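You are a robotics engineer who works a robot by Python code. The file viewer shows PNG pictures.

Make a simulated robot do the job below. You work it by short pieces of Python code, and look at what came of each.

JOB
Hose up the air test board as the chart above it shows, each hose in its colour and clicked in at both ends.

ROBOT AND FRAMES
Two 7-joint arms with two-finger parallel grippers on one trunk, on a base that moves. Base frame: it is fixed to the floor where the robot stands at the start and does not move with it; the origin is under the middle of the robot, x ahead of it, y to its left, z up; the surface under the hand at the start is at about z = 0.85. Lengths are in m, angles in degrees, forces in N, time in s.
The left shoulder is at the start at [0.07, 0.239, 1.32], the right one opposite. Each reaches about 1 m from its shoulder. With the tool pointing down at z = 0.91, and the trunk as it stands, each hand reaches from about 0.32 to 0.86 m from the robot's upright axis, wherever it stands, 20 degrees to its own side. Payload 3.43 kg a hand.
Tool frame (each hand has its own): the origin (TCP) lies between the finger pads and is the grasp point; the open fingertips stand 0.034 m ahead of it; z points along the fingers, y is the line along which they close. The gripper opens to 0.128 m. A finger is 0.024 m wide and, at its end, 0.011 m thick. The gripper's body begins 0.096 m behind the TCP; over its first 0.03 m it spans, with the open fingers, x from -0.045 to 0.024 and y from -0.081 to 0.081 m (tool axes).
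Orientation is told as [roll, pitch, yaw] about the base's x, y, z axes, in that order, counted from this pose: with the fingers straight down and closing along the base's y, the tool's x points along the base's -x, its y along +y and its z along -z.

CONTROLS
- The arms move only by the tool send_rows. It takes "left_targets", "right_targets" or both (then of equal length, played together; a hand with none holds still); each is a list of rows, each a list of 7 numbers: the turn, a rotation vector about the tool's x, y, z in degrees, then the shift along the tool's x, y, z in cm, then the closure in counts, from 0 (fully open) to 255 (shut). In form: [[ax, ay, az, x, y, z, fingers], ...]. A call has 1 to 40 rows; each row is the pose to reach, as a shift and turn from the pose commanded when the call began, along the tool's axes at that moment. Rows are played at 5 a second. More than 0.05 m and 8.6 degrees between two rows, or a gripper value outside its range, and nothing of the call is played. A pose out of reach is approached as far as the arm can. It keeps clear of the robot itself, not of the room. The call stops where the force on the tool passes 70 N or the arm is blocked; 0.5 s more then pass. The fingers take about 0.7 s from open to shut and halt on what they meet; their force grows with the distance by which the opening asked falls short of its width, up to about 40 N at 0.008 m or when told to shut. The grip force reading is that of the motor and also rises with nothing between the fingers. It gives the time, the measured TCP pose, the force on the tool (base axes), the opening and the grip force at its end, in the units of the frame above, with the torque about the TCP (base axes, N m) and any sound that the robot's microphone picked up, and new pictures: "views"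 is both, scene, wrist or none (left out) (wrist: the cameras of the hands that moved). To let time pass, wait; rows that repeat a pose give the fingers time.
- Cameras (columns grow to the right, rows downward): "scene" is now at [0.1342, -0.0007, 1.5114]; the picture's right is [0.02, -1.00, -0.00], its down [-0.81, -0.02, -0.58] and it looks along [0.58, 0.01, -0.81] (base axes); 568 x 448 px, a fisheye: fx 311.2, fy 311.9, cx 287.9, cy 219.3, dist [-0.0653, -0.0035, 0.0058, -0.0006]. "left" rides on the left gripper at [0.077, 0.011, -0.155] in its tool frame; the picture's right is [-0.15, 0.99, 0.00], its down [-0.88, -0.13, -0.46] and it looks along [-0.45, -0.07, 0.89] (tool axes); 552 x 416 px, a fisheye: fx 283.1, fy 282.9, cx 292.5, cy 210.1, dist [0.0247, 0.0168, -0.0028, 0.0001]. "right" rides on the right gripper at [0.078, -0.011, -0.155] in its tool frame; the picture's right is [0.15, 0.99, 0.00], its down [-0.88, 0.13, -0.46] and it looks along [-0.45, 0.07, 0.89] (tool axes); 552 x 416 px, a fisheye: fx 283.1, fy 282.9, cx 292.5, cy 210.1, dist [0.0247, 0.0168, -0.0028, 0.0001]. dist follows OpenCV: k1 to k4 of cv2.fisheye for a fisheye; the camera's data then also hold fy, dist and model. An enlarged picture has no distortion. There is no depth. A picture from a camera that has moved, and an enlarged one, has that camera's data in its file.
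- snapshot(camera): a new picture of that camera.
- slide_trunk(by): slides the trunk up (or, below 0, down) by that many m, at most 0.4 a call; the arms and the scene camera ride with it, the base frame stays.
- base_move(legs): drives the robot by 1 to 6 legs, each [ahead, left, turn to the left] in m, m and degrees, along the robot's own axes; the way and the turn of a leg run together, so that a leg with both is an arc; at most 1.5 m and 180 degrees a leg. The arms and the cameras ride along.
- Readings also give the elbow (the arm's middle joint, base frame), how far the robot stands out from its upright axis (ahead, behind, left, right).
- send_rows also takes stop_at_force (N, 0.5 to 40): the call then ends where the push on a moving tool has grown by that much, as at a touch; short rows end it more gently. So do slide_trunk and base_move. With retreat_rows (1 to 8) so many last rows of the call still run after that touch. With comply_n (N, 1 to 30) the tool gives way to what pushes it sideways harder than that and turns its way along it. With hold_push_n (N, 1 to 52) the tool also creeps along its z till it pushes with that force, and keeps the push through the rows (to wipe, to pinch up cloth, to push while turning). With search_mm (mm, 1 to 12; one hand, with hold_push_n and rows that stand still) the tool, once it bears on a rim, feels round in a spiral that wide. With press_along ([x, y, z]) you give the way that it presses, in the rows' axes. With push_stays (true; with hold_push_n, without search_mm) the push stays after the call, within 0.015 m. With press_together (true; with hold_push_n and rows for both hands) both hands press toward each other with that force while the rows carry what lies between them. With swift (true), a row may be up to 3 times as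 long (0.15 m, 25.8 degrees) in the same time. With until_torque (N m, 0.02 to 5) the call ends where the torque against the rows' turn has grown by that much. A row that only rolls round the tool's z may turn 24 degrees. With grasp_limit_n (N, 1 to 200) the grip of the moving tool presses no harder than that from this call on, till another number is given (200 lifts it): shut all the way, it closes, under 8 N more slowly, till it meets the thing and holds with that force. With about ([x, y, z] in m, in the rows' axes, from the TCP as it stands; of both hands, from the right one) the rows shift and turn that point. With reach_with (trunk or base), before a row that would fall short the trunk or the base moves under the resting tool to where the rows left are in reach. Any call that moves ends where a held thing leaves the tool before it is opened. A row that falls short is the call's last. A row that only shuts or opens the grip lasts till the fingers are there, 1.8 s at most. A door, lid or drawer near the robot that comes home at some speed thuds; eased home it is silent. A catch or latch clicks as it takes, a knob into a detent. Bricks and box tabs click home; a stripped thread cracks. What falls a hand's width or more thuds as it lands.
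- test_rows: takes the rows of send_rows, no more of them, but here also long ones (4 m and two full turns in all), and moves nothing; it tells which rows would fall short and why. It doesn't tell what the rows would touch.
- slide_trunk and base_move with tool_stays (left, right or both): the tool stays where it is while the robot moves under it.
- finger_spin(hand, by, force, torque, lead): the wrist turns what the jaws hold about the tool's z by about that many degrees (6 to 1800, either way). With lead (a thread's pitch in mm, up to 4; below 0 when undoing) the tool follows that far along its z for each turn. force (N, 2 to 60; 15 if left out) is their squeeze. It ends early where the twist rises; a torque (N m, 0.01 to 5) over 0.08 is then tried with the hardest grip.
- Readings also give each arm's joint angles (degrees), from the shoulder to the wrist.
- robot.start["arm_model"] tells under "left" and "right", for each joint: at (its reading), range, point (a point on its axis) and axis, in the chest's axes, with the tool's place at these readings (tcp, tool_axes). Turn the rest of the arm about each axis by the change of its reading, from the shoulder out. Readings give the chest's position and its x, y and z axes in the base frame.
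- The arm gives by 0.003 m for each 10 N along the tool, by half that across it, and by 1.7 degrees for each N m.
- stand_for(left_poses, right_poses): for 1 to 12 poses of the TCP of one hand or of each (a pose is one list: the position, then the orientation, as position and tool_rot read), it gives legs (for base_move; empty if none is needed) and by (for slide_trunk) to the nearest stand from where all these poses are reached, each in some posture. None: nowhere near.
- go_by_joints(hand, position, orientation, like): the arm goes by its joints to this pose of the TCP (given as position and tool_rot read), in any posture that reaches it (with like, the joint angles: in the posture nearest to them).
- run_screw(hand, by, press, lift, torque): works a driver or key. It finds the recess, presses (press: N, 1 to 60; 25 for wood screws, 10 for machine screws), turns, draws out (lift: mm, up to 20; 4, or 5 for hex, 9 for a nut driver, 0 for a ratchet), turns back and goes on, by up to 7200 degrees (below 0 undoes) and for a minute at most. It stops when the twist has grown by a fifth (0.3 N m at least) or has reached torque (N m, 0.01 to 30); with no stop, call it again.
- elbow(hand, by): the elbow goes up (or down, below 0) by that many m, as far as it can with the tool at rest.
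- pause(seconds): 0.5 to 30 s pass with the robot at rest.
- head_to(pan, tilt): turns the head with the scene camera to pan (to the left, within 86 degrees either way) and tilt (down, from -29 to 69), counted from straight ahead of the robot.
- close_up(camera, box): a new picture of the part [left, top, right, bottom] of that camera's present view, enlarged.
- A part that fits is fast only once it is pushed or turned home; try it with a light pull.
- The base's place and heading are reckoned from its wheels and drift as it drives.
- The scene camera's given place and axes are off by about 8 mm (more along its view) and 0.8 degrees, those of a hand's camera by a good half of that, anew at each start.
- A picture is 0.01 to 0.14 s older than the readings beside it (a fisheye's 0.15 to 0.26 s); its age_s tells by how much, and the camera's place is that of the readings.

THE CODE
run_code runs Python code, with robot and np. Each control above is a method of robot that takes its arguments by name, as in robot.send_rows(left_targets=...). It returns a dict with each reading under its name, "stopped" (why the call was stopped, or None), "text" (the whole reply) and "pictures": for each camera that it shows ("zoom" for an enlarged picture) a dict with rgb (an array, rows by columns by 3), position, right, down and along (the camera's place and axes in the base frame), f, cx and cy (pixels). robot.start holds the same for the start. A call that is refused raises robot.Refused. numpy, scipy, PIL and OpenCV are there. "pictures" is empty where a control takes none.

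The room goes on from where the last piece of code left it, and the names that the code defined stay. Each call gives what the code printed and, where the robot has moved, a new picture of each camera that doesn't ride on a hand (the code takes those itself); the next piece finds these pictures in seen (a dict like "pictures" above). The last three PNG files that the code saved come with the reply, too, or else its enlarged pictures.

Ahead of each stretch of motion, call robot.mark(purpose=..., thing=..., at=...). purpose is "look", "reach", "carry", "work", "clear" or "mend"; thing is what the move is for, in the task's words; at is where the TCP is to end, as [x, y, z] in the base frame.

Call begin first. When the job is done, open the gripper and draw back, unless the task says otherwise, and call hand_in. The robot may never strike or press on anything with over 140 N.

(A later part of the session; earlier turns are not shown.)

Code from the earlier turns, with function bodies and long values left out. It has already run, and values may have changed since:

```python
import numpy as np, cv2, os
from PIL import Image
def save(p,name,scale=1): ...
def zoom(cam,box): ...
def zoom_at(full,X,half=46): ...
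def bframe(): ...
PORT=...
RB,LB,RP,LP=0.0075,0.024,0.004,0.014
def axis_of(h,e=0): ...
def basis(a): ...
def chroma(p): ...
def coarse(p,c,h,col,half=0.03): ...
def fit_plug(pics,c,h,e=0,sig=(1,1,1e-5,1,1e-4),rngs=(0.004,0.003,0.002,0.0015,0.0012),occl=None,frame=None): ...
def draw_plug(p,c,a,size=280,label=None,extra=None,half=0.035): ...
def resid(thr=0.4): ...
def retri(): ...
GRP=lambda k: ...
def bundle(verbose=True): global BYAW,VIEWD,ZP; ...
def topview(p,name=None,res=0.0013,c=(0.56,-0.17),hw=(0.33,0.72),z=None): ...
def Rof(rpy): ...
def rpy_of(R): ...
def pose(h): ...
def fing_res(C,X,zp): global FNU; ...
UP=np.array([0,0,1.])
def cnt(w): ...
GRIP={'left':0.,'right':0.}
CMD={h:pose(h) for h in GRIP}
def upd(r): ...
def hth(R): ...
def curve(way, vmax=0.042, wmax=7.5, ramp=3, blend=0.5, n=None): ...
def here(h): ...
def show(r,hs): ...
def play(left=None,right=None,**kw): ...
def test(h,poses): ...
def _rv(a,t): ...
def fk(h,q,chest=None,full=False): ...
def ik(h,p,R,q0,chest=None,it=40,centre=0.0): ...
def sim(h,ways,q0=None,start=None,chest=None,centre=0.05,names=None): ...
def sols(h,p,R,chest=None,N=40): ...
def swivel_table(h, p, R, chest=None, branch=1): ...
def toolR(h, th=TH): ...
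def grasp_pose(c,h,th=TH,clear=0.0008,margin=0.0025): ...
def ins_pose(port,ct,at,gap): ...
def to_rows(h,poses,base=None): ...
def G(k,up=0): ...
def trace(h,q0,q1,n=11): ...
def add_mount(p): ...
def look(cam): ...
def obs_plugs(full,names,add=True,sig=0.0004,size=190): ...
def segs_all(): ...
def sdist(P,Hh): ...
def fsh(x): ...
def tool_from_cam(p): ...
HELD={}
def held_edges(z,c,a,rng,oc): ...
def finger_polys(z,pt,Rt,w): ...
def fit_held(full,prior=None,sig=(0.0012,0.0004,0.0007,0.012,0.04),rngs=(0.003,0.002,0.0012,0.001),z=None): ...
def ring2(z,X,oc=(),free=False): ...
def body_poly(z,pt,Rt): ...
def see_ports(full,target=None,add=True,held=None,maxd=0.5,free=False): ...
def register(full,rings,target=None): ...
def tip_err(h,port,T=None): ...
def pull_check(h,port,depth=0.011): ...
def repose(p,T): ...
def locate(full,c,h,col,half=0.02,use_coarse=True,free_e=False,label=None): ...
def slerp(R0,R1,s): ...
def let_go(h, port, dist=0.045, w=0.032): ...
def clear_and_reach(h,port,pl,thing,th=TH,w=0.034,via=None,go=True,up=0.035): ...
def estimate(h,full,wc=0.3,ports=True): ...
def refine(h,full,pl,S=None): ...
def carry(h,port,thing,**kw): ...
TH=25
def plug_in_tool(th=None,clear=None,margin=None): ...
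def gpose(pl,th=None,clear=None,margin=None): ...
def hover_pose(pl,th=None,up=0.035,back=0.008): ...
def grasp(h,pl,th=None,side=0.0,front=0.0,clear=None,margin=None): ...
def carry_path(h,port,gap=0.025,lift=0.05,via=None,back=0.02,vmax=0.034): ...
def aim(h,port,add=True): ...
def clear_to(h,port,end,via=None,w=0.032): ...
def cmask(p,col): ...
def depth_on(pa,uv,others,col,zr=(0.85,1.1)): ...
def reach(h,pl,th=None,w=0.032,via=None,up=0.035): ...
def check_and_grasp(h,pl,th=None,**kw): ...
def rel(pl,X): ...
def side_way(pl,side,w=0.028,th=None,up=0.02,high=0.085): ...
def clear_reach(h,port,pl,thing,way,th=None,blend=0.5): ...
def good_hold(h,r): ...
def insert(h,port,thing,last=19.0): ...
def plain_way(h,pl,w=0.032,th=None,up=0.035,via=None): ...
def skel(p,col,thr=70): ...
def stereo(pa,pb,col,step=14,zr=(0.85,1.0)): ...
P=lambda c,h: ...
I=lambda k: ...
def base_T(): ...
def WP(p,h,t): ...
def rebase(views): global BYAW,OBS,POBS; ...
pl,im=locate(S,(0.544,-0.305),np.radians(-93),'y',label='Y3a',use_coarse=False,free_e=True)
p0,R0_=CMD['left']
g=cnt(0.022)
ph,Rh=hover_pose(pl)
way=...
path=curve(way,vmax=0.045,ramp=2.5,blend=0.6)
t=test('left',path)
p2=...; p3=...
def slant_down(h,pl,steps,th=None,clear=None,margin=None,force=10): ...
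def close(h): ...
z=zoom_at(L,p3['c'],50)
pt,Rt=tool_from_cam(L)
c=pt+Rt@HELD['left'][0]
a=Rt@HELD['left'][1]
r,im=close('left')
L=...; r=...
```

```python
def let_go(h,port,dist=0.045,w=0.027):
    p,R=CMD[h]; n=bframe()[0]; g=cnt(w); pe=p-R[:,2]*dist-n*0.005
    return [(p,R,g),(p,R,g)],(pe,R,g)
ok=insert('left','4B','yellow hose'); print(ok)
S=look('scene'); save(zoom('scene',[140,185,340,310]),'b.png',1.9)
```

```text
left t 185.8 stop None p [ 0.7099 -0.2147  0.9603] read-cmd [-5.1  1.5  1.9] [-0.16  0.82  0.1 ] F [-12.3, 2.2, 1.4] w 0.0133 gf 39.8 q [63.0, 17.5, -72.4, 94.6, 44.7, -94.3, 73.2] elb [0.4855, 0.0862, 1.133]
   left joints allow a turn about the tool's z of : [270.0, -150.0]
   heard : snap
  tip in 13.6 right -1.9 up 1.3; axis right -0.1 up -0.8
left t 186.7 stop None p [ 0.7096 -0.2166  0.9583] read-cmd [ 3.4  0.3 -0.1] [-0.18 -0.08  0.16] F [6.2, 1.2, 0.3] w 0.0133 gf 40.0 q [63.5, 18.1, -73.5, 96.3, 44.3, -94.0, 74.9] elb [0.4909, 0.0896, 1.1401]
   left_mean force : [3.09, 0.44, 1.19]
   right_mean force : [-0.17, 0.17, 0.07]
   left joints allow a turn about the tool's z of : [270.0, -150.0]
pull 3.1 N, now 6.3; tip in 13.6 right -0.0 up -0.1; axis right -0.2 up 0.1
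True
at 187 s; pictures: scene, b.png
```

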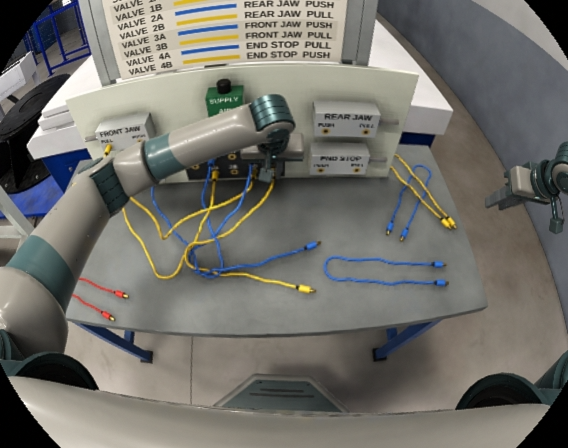

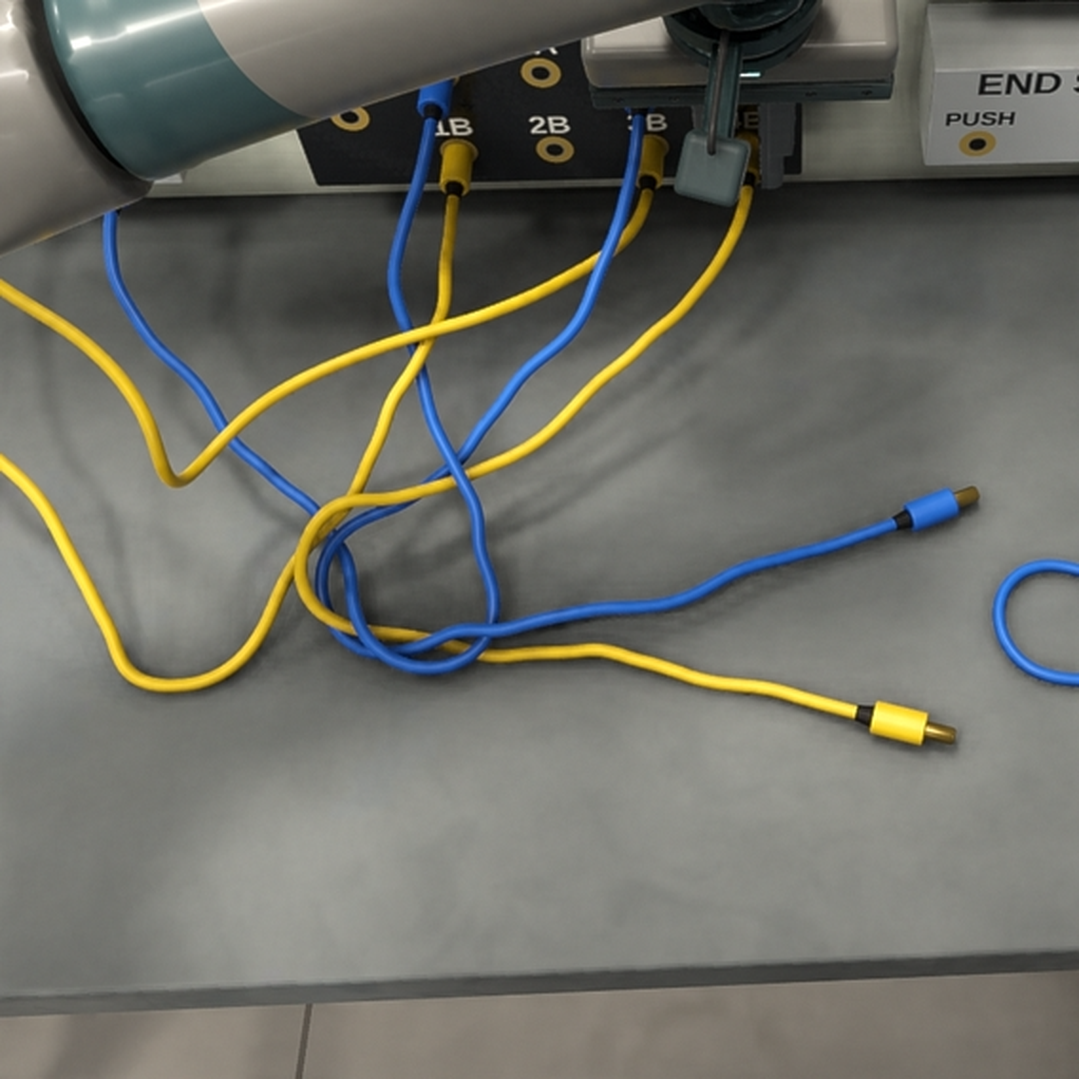

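```python
pl,im=locate(S,(0.562,-0.315),np.radians(-69),'b',label='B2b',free_e=True); pl['e']=0.0 if abs(pl['e'])<0.05 else pl['e']
r=clear_reach('left','4B',pl,'blue hose of 3A, second plug',plain_way('left',pl,w=0.03))
r=check_and_grasp('left',pl)
```

```text
scene B2b [ 0.5603 -0.3145  0.8581] h -64.5 e -0.3 100 100
13 every row is in reach
left t 188.2 stop None p [ 0.7092 -0.2144  0.9584] read-cmd [ 3.   2.5 -0. ] [-0.18 -0.08  0.06] F [-0.6, 0.0, 0.1] w 0.0275 gf 0.0 q [63.5, 18.1, -73.5, 96.2, 44.3, -93.9, 74.7] elb [0.4878, 0.0894, 1.1383]
   left_mean force : [0.69, -0.3, 0.16]
   right_mean force : [-0.16, -0.51, -0.16]
   left joints allow a turn about the tool's z of : [270.0, -150.0]
left t 191.5 stop None p [ 0.55   -0.2906  0.9234] read-cmd [-0.3  2.9  1.6] [-0.2   0.41 -0.12] F [0.5, -0.2, 0.8] w 0.0299 gf 0.1 q [60.5, 24.6, -83.3, 115.4, 53.3, -72.6, 24.3] elb [0.4636, 0.1366, 1.1205]
   left joints allow a turn about the tool's z of : [260.0, -200.0]
  cam-cmd [-0.7  1.2  0. ] read-cmd [-0.3  2.9  1.6]
left  [ 0.5594 -0.3133  0.8581] h -64.2 e -0.0 80 78
  hand vs scene: along -1.4 left -0.3 dh 0.3
left t 193.3 stop None p [ 0.5537 -0.3003  0.8858] read-cmd [ 0.6 -0.2 -1. ] [ 0.04 -0.08  0.28] F [0.2, 0.1, -0.1] w 0.0135 gf 40.5 q [58.1, 23.3, -85.5, 111.7, 49.8, -69.6, 23.9] elb [0.4587, 0.1268, 1.1034]
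   left_mean force : [-0.15, -0.02, 0.03]
   right_mean force : [0.1, -0.11, -0.19]
   left joints allow a turn about the tool's z of : [260.0, -200.0]
held: along/left/up [-0.4  0.1 -0.1] tip [-0.4  0.1  0. ] dh -0.1 de 0.2 edges [(26, 26), (29, 29), (33, 30)]
at 193 s; pictures: scene, a.png
```

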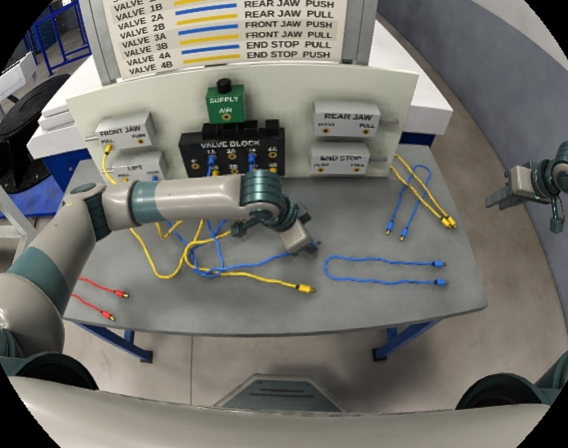

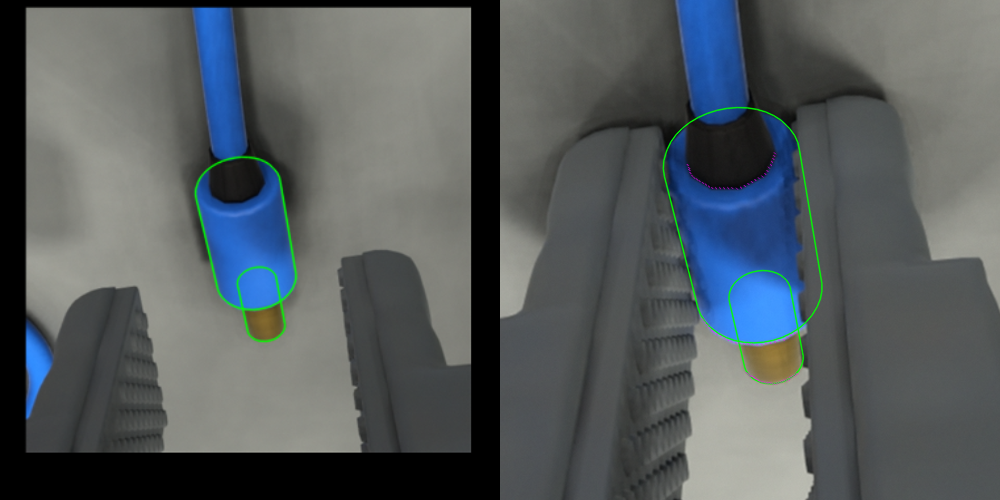

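```python
port='FRONT JAW PUSH'; pe,Re=ins_pose(PORT[port],*HELD['left'],0.025); p0,R0_=CMD['left']
way=[here('left'),(p0+UP*0.05,slerp(R0_,Re,.05),255),(np.array([0.575,-0.22,1.05]),slerp(R0_,Re,.4),255),(np.array([0.59,-0.08,1.10]),slerp(R0_,Re,.8),255),(np.array([0.605,0.05,1.095]),Re,255)]
path=curve(way,vmax=0.034,wmax=7,ramp=3,blend=0.6); t=test('left',path+[(pe,Re,255)]); print(len(path),t)
if 'every' in t:
    robot.mark(purpose='carry',thing='blue hose to '+port,at=ins_pose(PORT[port],*HELD['left'],-LP)[0].tolist()); r=play(left=path)
    if not r['stopped']: r=play(left=curve([here('left'),(pe-bframe()[0]*0.012,Re,255),(pe,Re,255)],vmax=0.008,ramp=1),stop_at_force=6)
    if not r['stopped']: L,o=aim('left',port)
    S=look('scene'); save(zoom('scene',[130,185,330,310]),'b.png',1.6)
```

```text
17 every row is in reach
left t 197.2 stop None p [0.6046 0.0506 1.0947] read-cmd [-0.4  0.6 -0.3] [-0.1   0.05  0.04] F [-0.1, -0.2, -0.7] w 0.0135 gf 40.2 q [67.8, 58.2, -62.8, 129.2, 62.3, -94.9, 68.6] elb [0.3441, 0.3344, 1.2349]
   left joints allow a turn about the tool's z of : [250.0, -110.0]
left t 200.9 stop None p [0.6377 0.1037 1.0914] read-cmd [-2.   2.4  0. ] [-0.1   0.05  0.04] F [-0.6, -0.3, -0.5] w 0.0135 gf 40.3 q [66.7, 61.8, -61.6, 121.2, 63.1, -89.2, 58.6] elb [0.3257, 0.3485, 1.2415]
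   left joints allow a turn about the tool's z of : [230.0, -130.0]
held: along/left/up [-0.   0.   0.1] tip [-0. -0. -0.] dh -0.1 de -0.2 edges [(26, 26), (25, 25), (33, 31)]
   P right -0.8 up -0.9 n 139 
   FRONT JAW PUSH right -0.9 up -0.7 n 64 
  view shift [-0.6  0.5  0. ] [-0.05 -0.05  0.01] res {'P': 0.01, 'FRONT JAW PUSH': 0.03}
  true-cmd [-1.1 -0.2  0.4] [-0.16 -0.05  0.17]
  tip in -26.1 right 0.1 up 0.4; axis right -0.1 up -0.1
at 201 s; pictures: scene, a.png, b.png
```

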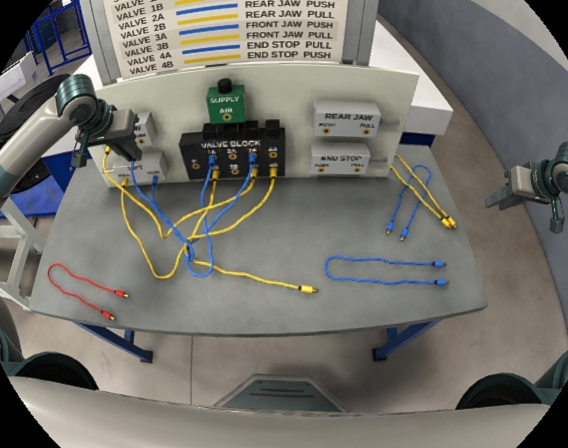

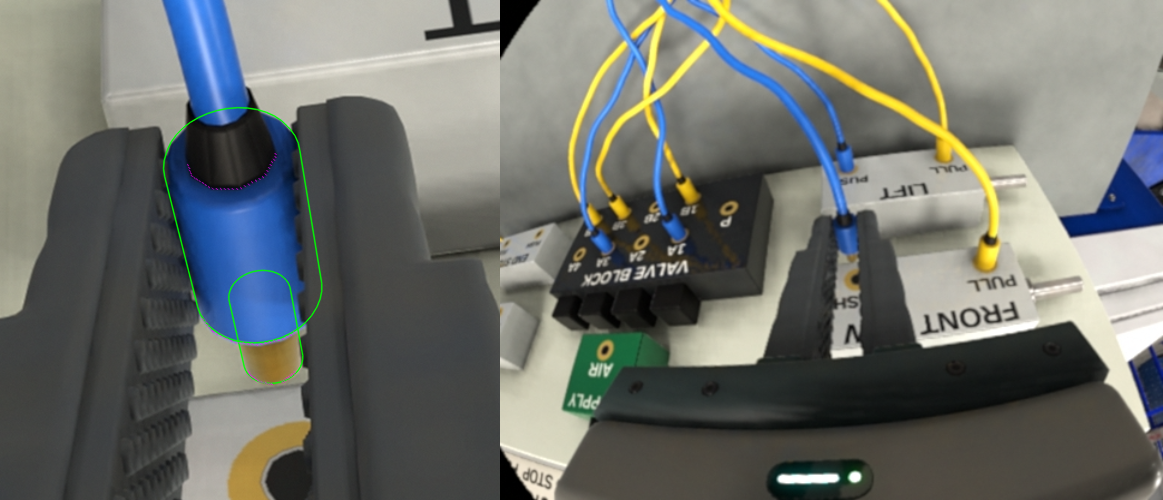

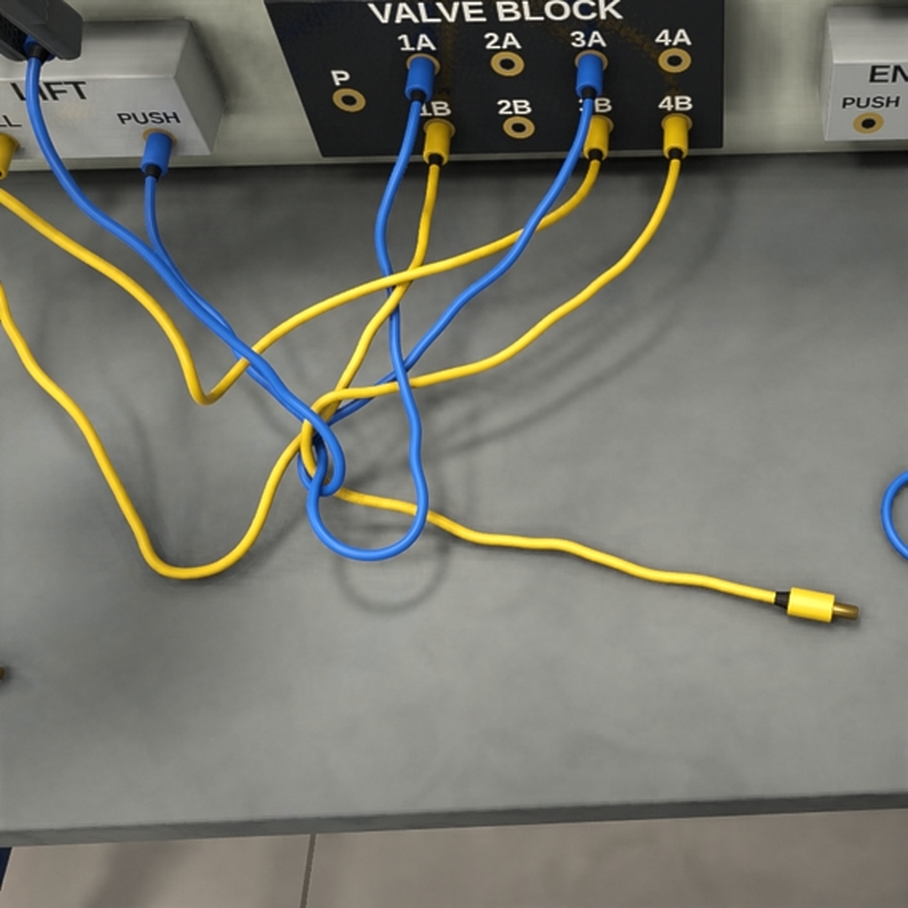

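```python
ok=insert('left','FRONT JAW PUSH','blue hose'); print(ok)
S=look('scene'); Rr=look('right'); save(zoom('scene',[130,185,330,310]),'b.png',1.6)
pl,im=locate(S,(0.447,-0.305),np.radians(-103),'y',label='Y3b',free_e=True,half=0.03); Image.fromarray(im).save('a.png')
```

```text
left t 203.9 stop None p [0.6781 0.1059 1.091 ] read-cmd [-5.5  1.2 -0.3] [0.03 0.73 0.21] F [-12.1, 0.2, 2.1] w 0.0135 gf 39.9 q [68.0, 57.9, -61.7, 112.9, 62.9, -89.0, 54.0] elb [0.3502, 0.3345, 1.2312]
   left joints allow a turn about the tool's z of : [230.0, -140.0]
   heard : snap
  tip in 13.3 right -1.8 up -0.8; axis right -0.2 up -0.7
left t 204.8 stop None p [0.6774 0.1053 1.0898] read-cmd [ 2.6  1.2 -1.5] [ 0.11 -0.17  0.41] F [3.3, 2.7, 1.2] w 0.0135 gf 39.8 q [67.6, 58.5, -61.5, 114.5, 61.9, -88.6, 55.0] elb [0.3449, 0.3395, 1.2315]
   left_mean force : [1.2, 3.03, 3.12]
   right_mean force : [0.12, 0.18, 0.22]
   left joints allow a turn about the tool's z of : [230.0, -130.0]
pull 1.4 N, now 3.5; tip in 13.0 right -1.4 up -1.4; axis right -0.4 up 0.2
True
scene Y3b [ 0.4468 -0.3011  0.8581] h -100.9 e 0.1 112 112
at 205 s; pictures: scene, b.png, a.png
```

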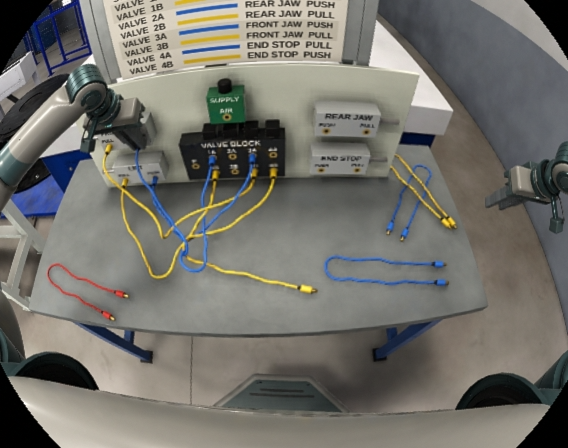

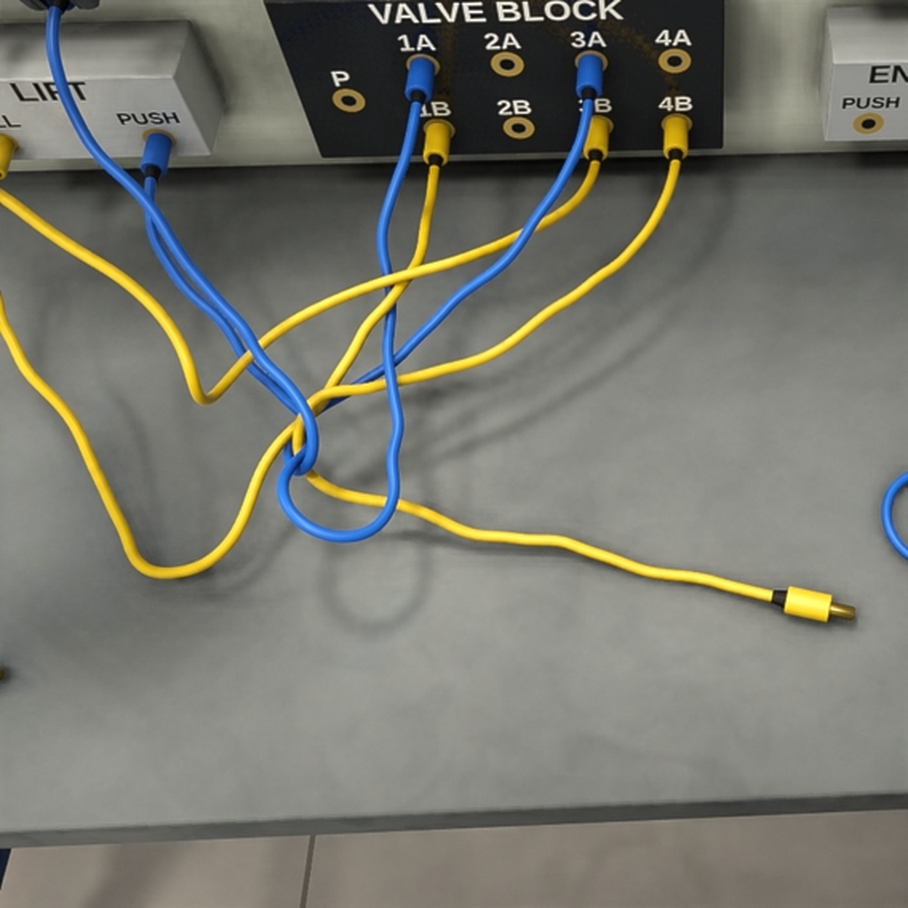

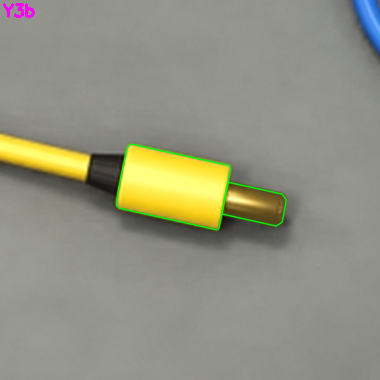

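```python
pl['e']=0.0; ph,Rh=hover_pose(pl); g=cnt(0.032)
r=clear_reach('left','FRONT JAW PUSH',pl,'yellow hose of 4B, second plug',plain_way('left',pl,via=[(np.array([0.53,-0.06,1.10]),slerp(CMD['left'][1],Rh,.45),g)]))
r=check_and_grasp('left',pl); os.replace('a.png','c.png')
if good_hold('left',r):
    port='END STOP PUSH'; pe,Re=ins_pose(PORT[port],*HELD['left'],0.025); p0,R0_=CMD['left']
    way=[here('left'),(p0+UP*0.05,slerp(R0_,Re,.06),255),(np.array([0.53,-0.30,0.975]),slerp(R0_,Re,.6),255),(pe-bframe()[0]*0.06+[0,0.012,0.004],Re,255)]
    path=curve(way,vmax=0.03,wmax=7,ramp=3,blend=0.6); t=test('left',path+[(pe,Re,255)]); print(len(path),t)
    if 'every' in t:
        robot.mark(purpose='carry',thing='yellow hose to '+port,at=ins_pose(PORT[port],*HELD['left'],-LP)[0].tolist()); r=play(left=path)
        if not r['stopped']: r=play(left=curve([here('left'),(pe,Re,255)],vmax=0.008,ramp=1),stop_at_force=6)
        if not r['stopped']: L,o=aim('left',port)
```

```text
18 every row is in reach
left t 206.3 stop None p [0.6767 0.1058 1.0922] read-cmd [1.9 1.7 0.9] [ 0.11 -0.27  0.41] F [0.5, 0.3, 0.0] w 0.0274 gf 0.1 q [67.6, 58.4, -61.5, 114.4, 61.8, -88.7, 55.1] elb [0.3452, 0.3389, 1.2379]
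   left_mean force : [0.39, 0.24, 0.04]
   right_mean force : [0.01, 0.4, -0.07]
   left joints allow a turn about the tool's z of : [230.0, -130.0]
left t 210.7 stop None p [ 0.4495 -0.2771  0.9201] read-cmd [-1.7  1.1 -1.7] [ 0.25  0.23 -0.09] F [-0.8, 0.0, -0.3] w 0.0316 gf 0.0 q [56.8, 27.6, -82.2, 122.6, 65.3, -74.1, -10.6] elb [0.4426, 0.1555, 1.1028]
   left joints allow a turn about the tool's z of : [220.0, -210.0]
  cam-cmd [ 0.3 -0.9 -2. ] read-cmd [-1.7  1.1 -1.7]
left  [ 0.4474 -0.3019  0.8581] h -100.6 e 0.0 79 78
  hand vs scene: along 0.7 left 0.7 dh 0.3
left t 212.5 stop None p [ 0.4501 -0.2859  0.8866] read-cmd [-0.2  0.7 -0.2] [-0.02 -0.09 -0.28] F [-0.2, -0.1, 0.0] w 0.0131 gf 40.0 q [54.0, 26.6, -83.8, 119.6, 61.6, -71.6, -12.3] elb [0.4346, 0.1502, 1.0837]
   left_mean force : [0.25, -0.03, -0.14]
   right_mean force : [-0.32, 0.2, -0.04]
   left joints allow a turn about the tool's z of : [220.0, -220.0]
held: along/left/up [-0.6  0.1 -0.1] tip [-0.6  0.1  0.5] dh -0.0 de 1.4 edges [(24, 16), (27, 27), (33, 31)]
19 every row is in reach
left t 216.8 stop None p [ 0.6152 -0.3329  0.9671] read-cmd [-0.6  1.5  1.1] [ 0.09 -0.03 -0.4 ] F [-0.9, 0.9, -0.6] w 0.0131 gf 39.4 q [58.9, 4.2, -74.4, 102.1, 36.0, -107.1, 85.6] elb [0.4819, -0.0123, 1.1027]
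   left joints allow a turn about the tool's z of : [290.0, -100.0]
left t 219.8 stop None p [ 0.6751 -0.3416  0.9637] read-cmd [-0.5  0.   1.7] [-0.01  0.07  0.06] F [-2.1, 1.0, -0.1] w 0.0131 gf 39.9 q [61.3, 2.6, -73.2, 90.4, 36.6, -100.1, 79.4] elb [0.4917, -0.0247, 1.1184]
   left joints allow a turn about the tool's z of : [280.0, -120.0]
held: along/left/up [ 0.2  0.1 -0.1] tip [0.2 0.2 0.3] dh 0.2 de 1.0 edges [(25, 25), (25, 14), (33, 32)]
   END STOP PUSH right -1.4 up -1.0 n 46 
   END STOP PULL right -1.2 up -0.9 n 128 
   2B right -2.4 up -1.2 n 108 
  view shift [-0.9  0.6  0.1] [-0.05 -0.08  0.03] res {'END STOP PUSH': 0.04, 'END STOP PULL': 0.01, '2B': 0.04}
  true-cmd [ 0.1 -1.5  1.1] [-0.21  0.06  0.07]
  tip in -24.9 right 1.3 up 1.4; axis right -0.3 up 0.9
at 221 s; pictures: scene, c.png, a.png
```

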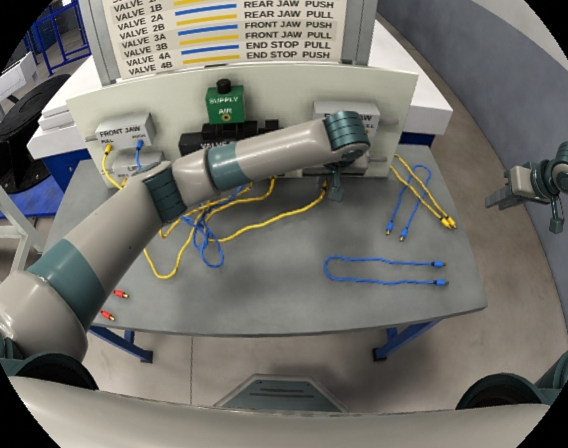

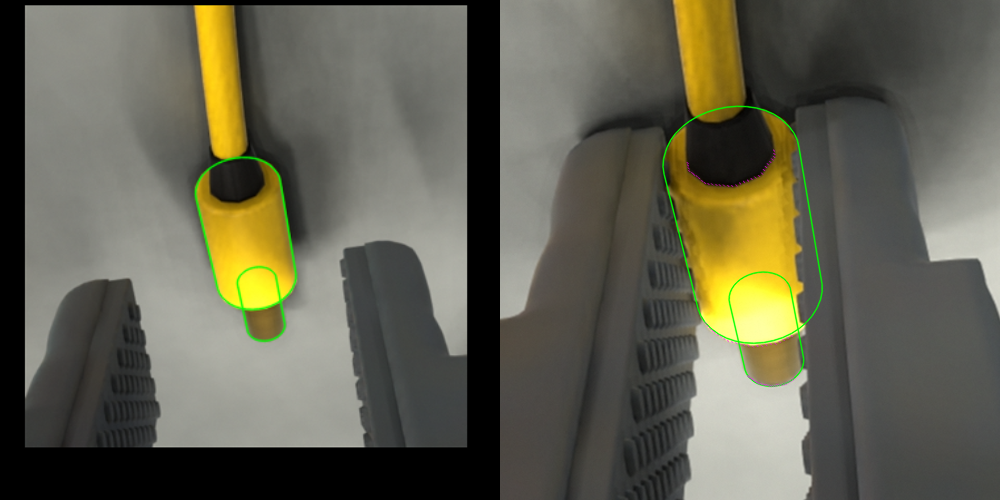

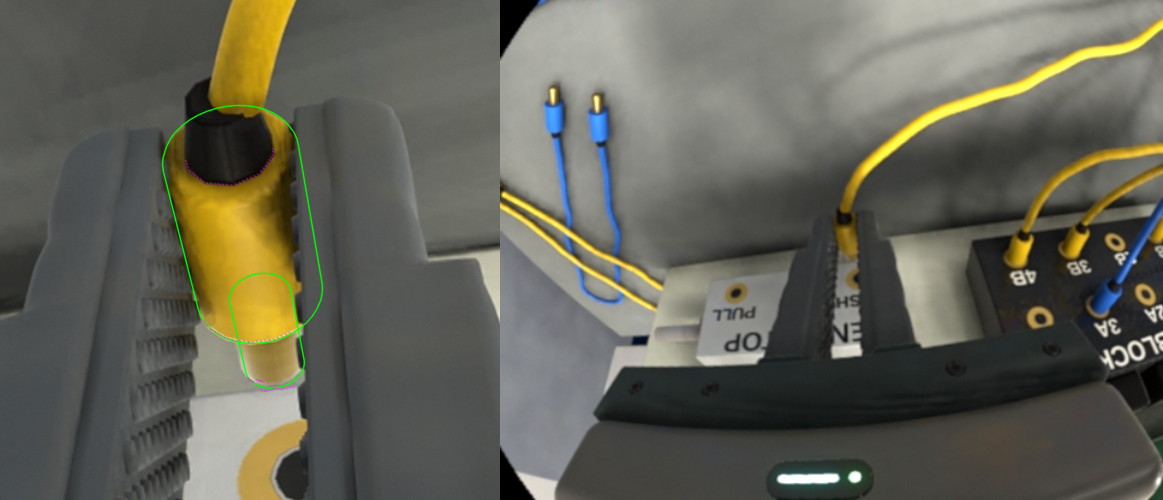

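```python
ok=insert('left','END STOP PUSH','yellow hose',last=20.0); print(ok)
S=look('scene'); save(zoom('scene',[130,170,330,310]),'b.png',1.6); Rr=look('right'); save(Rr,'r.png',1.3)
```

```text
left t 224.3 stop None p [ 0.7144 -0.3357  0.9637] read-cmd [-6.5  2.4  1.4] [ 0.14  0.59 -0.15] F [-14.4, 2.9, 0.7] w 0.0131 gf 40.2 q [63.7, 1.8, -72.4, 81.8, 39.3, -95.5, 73.8] elb [0.4981, -0.0316, 1.1303]
   left joints allow a turn about the tool's z of : [270.0, -130.0]
   heard : snap
  tip in 13.5 right -2.9 up 1.0; axis right 0.1 up -0.6
left t 225.5 stop None p [ 0.7135 -0.3368  0.9615] read-cmd [ 2.4  2.1 -0.8] [ 0.05 -0.63 -0.22] F [6.1, 0.0, -1.5] w 0.0131 gf 39.6 q [63.3, 2.3, -72.7, 83.7, 38.1, -95.8, 74.9] elb [0.4965, -0.0283, 1.1298]
   left_mean force : [3.43, 0.03, -0.37]
   right_mean force : [0.27, -0.34, 0.2]
   left joints allow a turn about the tool's z of : [270.0, -130.0]
pull 3.4 N, now 6.1; tip in 13.1 right -1.7 up -0.4; axis right 0.2 up 0.6
True
at 226 s; pictures: scene, b.png, r.png
```

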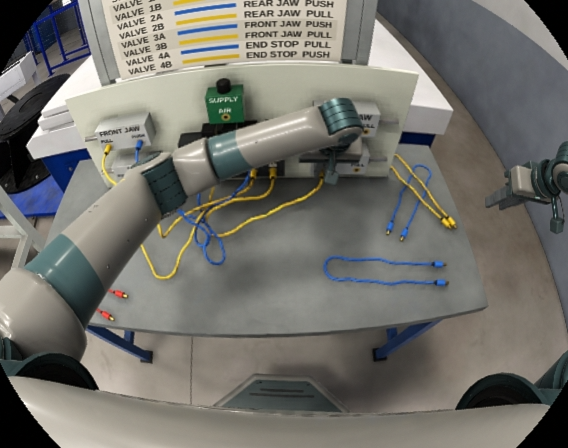

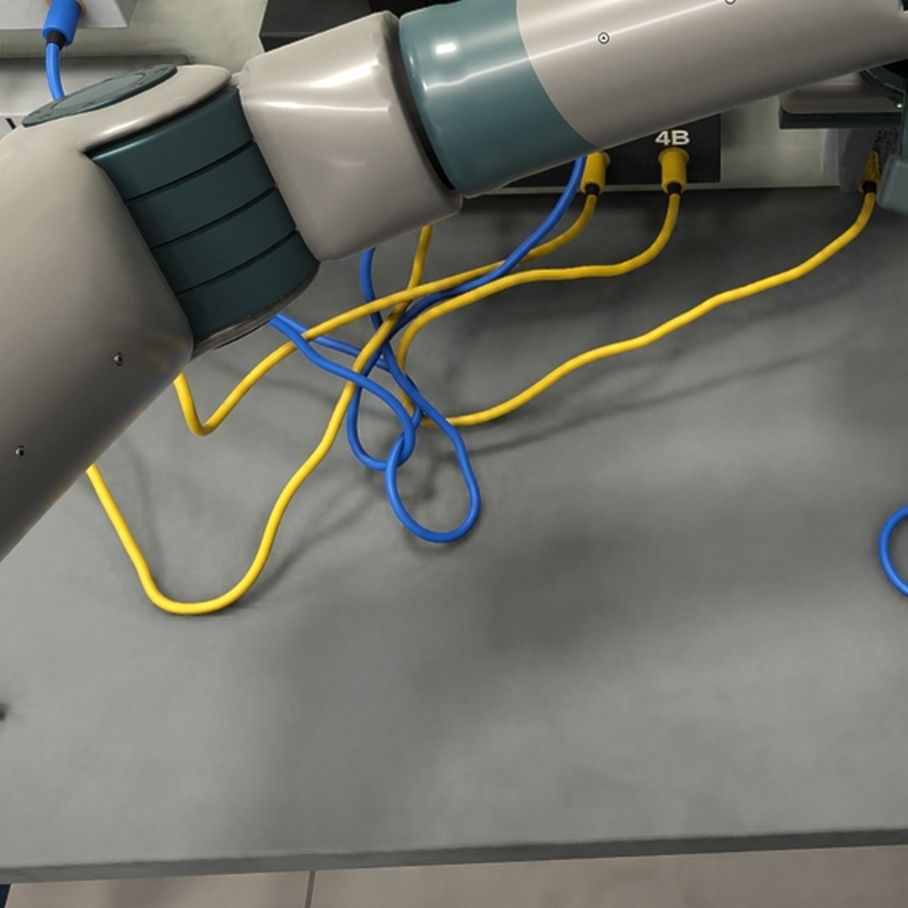

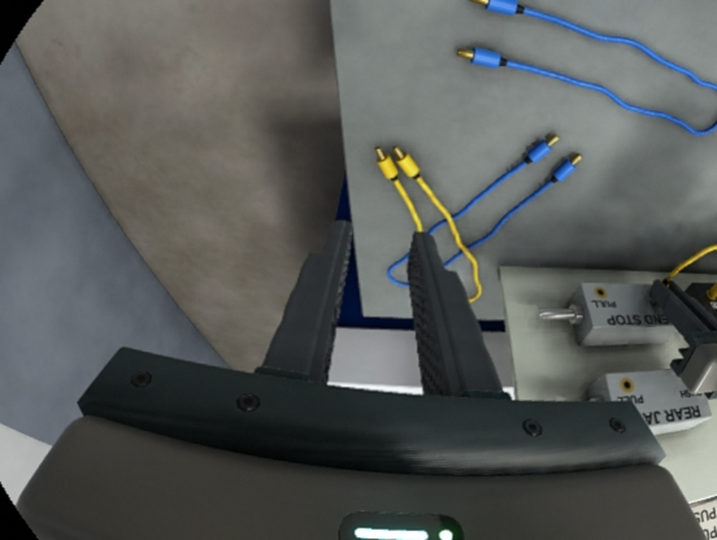

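```python
Re=toolR(np.radians(-100),TH); g=cnt(0.03)
r=clear_to('left','END STOP PUSH',(np.array([0.40,0.25,1.04]),Re,g),via=[(np.array([0.58,-0.25,1.09]),slerp(CMD['left'][1],Re,.2),g),(np.array([0.47,0.03,1.10]),slerp(CMD['left'][1],Re,.65),g)],w=0.03)
S=look('scene'); save(zoom('scene',[90,90,400,310]),'b.png',1.9)
pl,im=locate(S,(0.512,-0.645),np.radians(-93),'b',label='B3a')
way=plain_way('right',pl); print(test('right',way+[(*gpose(pl),190)]))
```

```text
20 every row is in reach
left t 232.2 stop None p [0.4011 0.2525 1.0413] read-cmd [1.1 2.5 1.3] [ 0.18 -0.12 -0.06] F [-0.5, 0.3, -0.2] w 0.0301 gf 0.1 q [57.2, 97.5, -70.9, 113.9, 113.9, -74.2, -89.6] elb [0.094, 0.4162, 1.3404]
   left joints allow a turn about the tool's z of : [80.0, -260.0]
scene B3a [ 0.5116 -0.6439  0.8581] h -93.7 e 0.0 120 117
every row is in reach
at 232 s; pictures: scene, b.png
```

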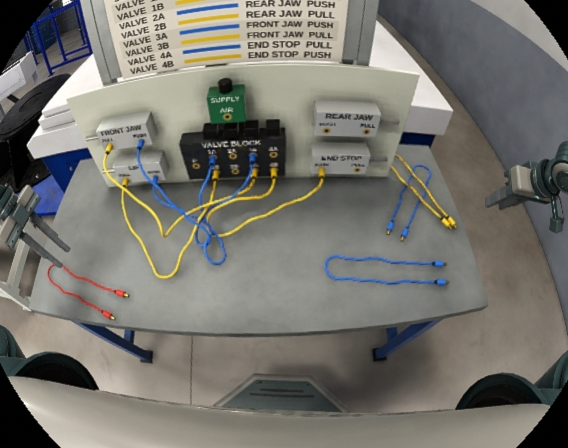

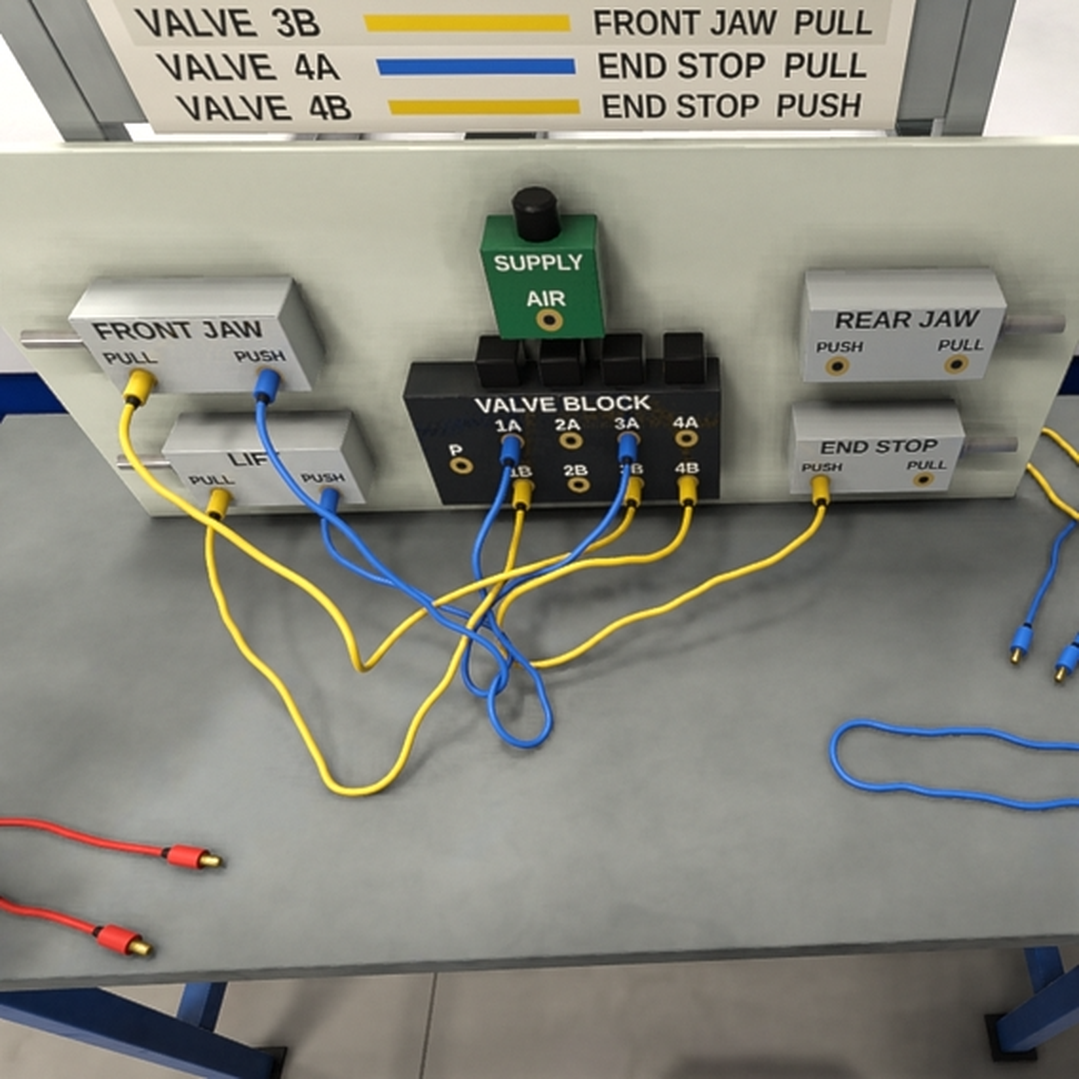

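```python
robot.mark(purpose='reach',thing='third blue hose, first plug',at=gpose(pl)[0].tolist())
r=reach('right',pl)
r=check_and_grasp('right',pl); os.replace('a.png','c.png')
if good_hold('right',r):
    pe,Re=ins_pose(PORT['4A'],*HELD['right'],0.025); R0_=CMD['right'][1]
    r=carry('right','4A','blue hose',lift=0.06,via=[(np.array([0.585,-0.53,1.02]),slerp(R0_,Re,.35),255),(np.array([0.63,-0.36,1.04]),slerp(R0_,Re,.72),255)])
    if r and not r['stopped']: Rr,o=aim('right','4A')
```

```text
15 every row is in reach
right t 236.2 stop None p [ 0.5136 -0.6188  0.9222] read-cmd [0.5 1.9 0.4] [-0.19  0.19  0.17] F [-0.6, -0.2, -0.7] w 0.0323 gf 0.1 q [56.5, 52.7, -77.3, 120.2, 56.5, -111.0, 157.8] elb [0.3526, -0.8148, 1.1649]
   right joints allow a turn about the tool's z of : [10.0, -340.0]
  cam-cmd [0.4 1.2 2.2] read-cmd [0.5 1.9 0.4]
right  [ 0.5109 -0.6457  0.8581] h -93.7 e 0.0 82 80
  hand vs scene: along 1.9 left -0.6 dh 0.0
right t 238.0 stop None p [ 0.5121 -0.6299  0.8857] read-cmd [ 0.2 -0.2 -1.1] [ 0.2  -0.01 -0.35] F [-0.3, 0.4, 0.6] w 0.0131 gf 40.0 q [53.3, 53.3, -78.2, 117.4, 52.7, -106.7, 156.6] elb [0.3435, -0.8191, 1.1523]
   left_mean force : [-0.07, -0.38, -0.05]
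   right_mean force : [0.24, -0.18, -0.16]
   right joints allow a turn about the tool's z of : [20.0, -350.0]
held: along/left/up [-1.5 -0.1 -0.5] tip [-1.5 -0.1  0.2] dh -0.1 de 1.5 edges [(25, 25), (34, 34), (33, 31)]
19 every row is in reach
right t 242.4 stop None p [ 0.6747 -0.2208  1.0142] read-cmd [ 2.6 -1.4  0.1] [ 0.11 -0.22 -0.28] F [-0.1, 0.3, -1.3] w 0.0131 gf 40.1 q [82.8, 14.1, -93.7, 101.3, 58.3, -83.6, 85.7] elb [0.5287, -0.5653, 1.2607]
   right joints allow a turn about the tool's z of : [120.0, -270.0]
held: along/left/up [-0.1  0.   0. ] tip [-0.1  0.   0.3] dh -0.0 de 0.6 edges [(25, 25), (34, 34), (33, 31)]
   P right -0.7 up 1.0 n 110 
   END STOP PULL right -2.3 up 0.9 n 102 
   2A right -1.0 up 1.1 n 138 
   2B right -1.0 up 1.1 n 134 
   4A right -1.3 up 0.9 n 89 
  view shift [-1.  -0.7 -0.4] [ 0.05 -0.06 -0.02] res {'P': 0.09, 'END STOP PULL': 0.07, '2A': 0.09, '2B': 0.06, '4A': 0.05}
  true-cmd [ 2.5 -3.5  1.6] [ 0.01 -0.16 -0.37]
  tip in -22.8 right 3.9 up 2.0; axis right 0.4 up 0.7
at 243 s; pictures: scene, c.png, a.png
```

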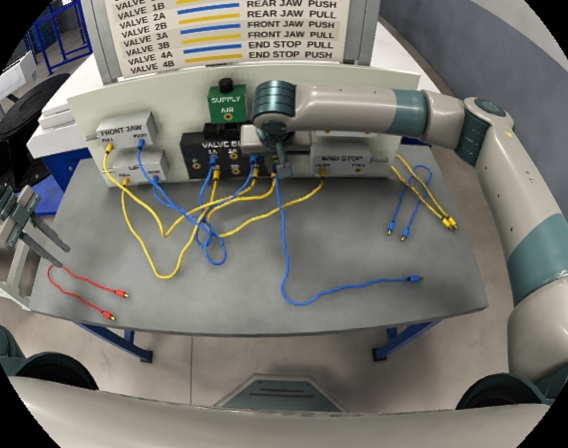

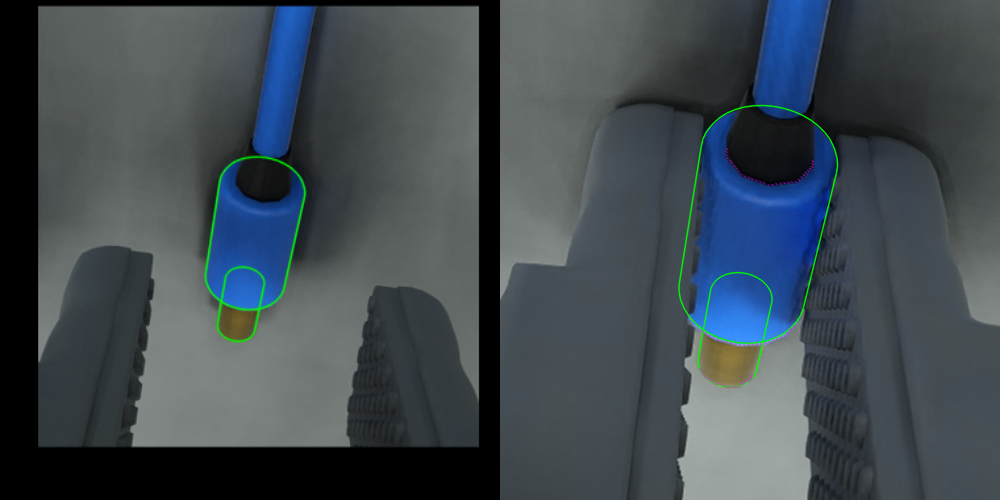

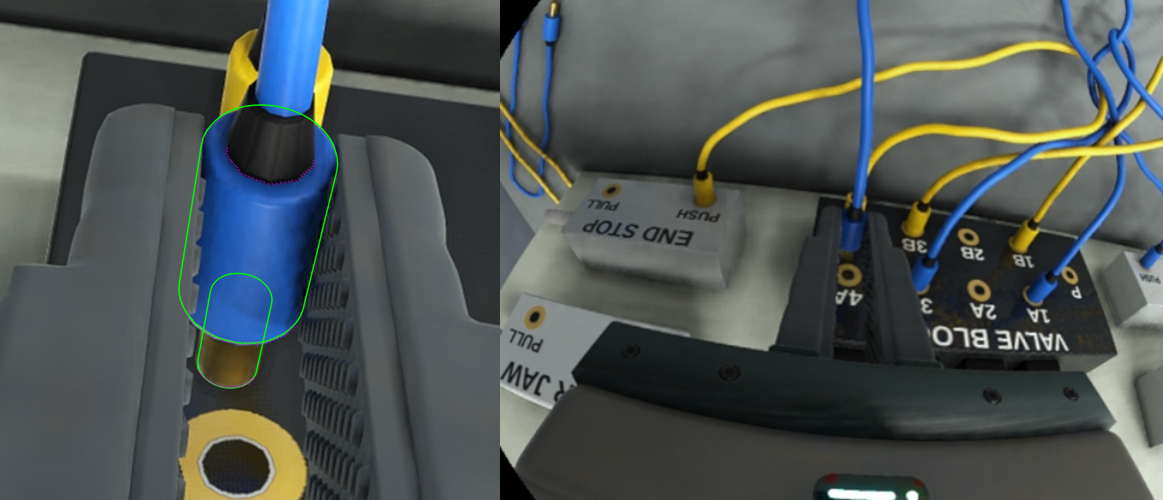

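```python
ok=insert('right','4A','blue hose'); print(ok)
Rr=look('right'); hf,im=fit_held(Rr); S=look('scene'); topview(S,'a.png'); Image.fromarray(im).save('b.png')
```

```text
right t 245.6 stop None p [ 0.7132 -0.2136  1.0139] read-cmd [-3.1  2.3 -0.3] [-0.03  0.39  0.27] F [-10.6, -2.6, 0.4] w 0.0131 gf 39.9 q [82.7, 12.0, -92.6, 92.2, 60.6, -81.2, 78.5] elb [0.5329, -0.5483, 1.2613]
   right joints allow a turn about the tool's z of : [150.0, -260.0]
   heard : snap
  tip in 15.8 right -2.7 up -0.5; axis right -0.3 up -0.4
right t 246.4 stop None p [ 0.7106 -0.2142  1.0131] read-cmd [ 3.   2.4 -1.1] [ 0.06 -0.7  -0.03] F [7.4, 0.6, -0.5] w 0.0131 gf 39.8 q [82.6, 12.6, -92.7, 94.1, 59.0, -81.4, 79.9] elb [0.5344, -0.5539, 1.2592]
   left_mean force : [-0.13, -0.35, 0.16]
   right_mean force : [4.38, -0.22, -0.9]
   right joints allow a turn about the tool's z of : [150.0, -260.0]
pull 4.3 N, now 7.4; tip in 13.8 right -2.1 up -0.6; axis right 0.0 up 0.7
True
held: along/left/up [-0.2 -0.  -0. ] tip [-0.2  0.   0.1] dh 0.0 de 0.3 edges [(25, 25), (14, 0), (33, 31)]
at 246 s; pictures: scene, a.png, b.png
```

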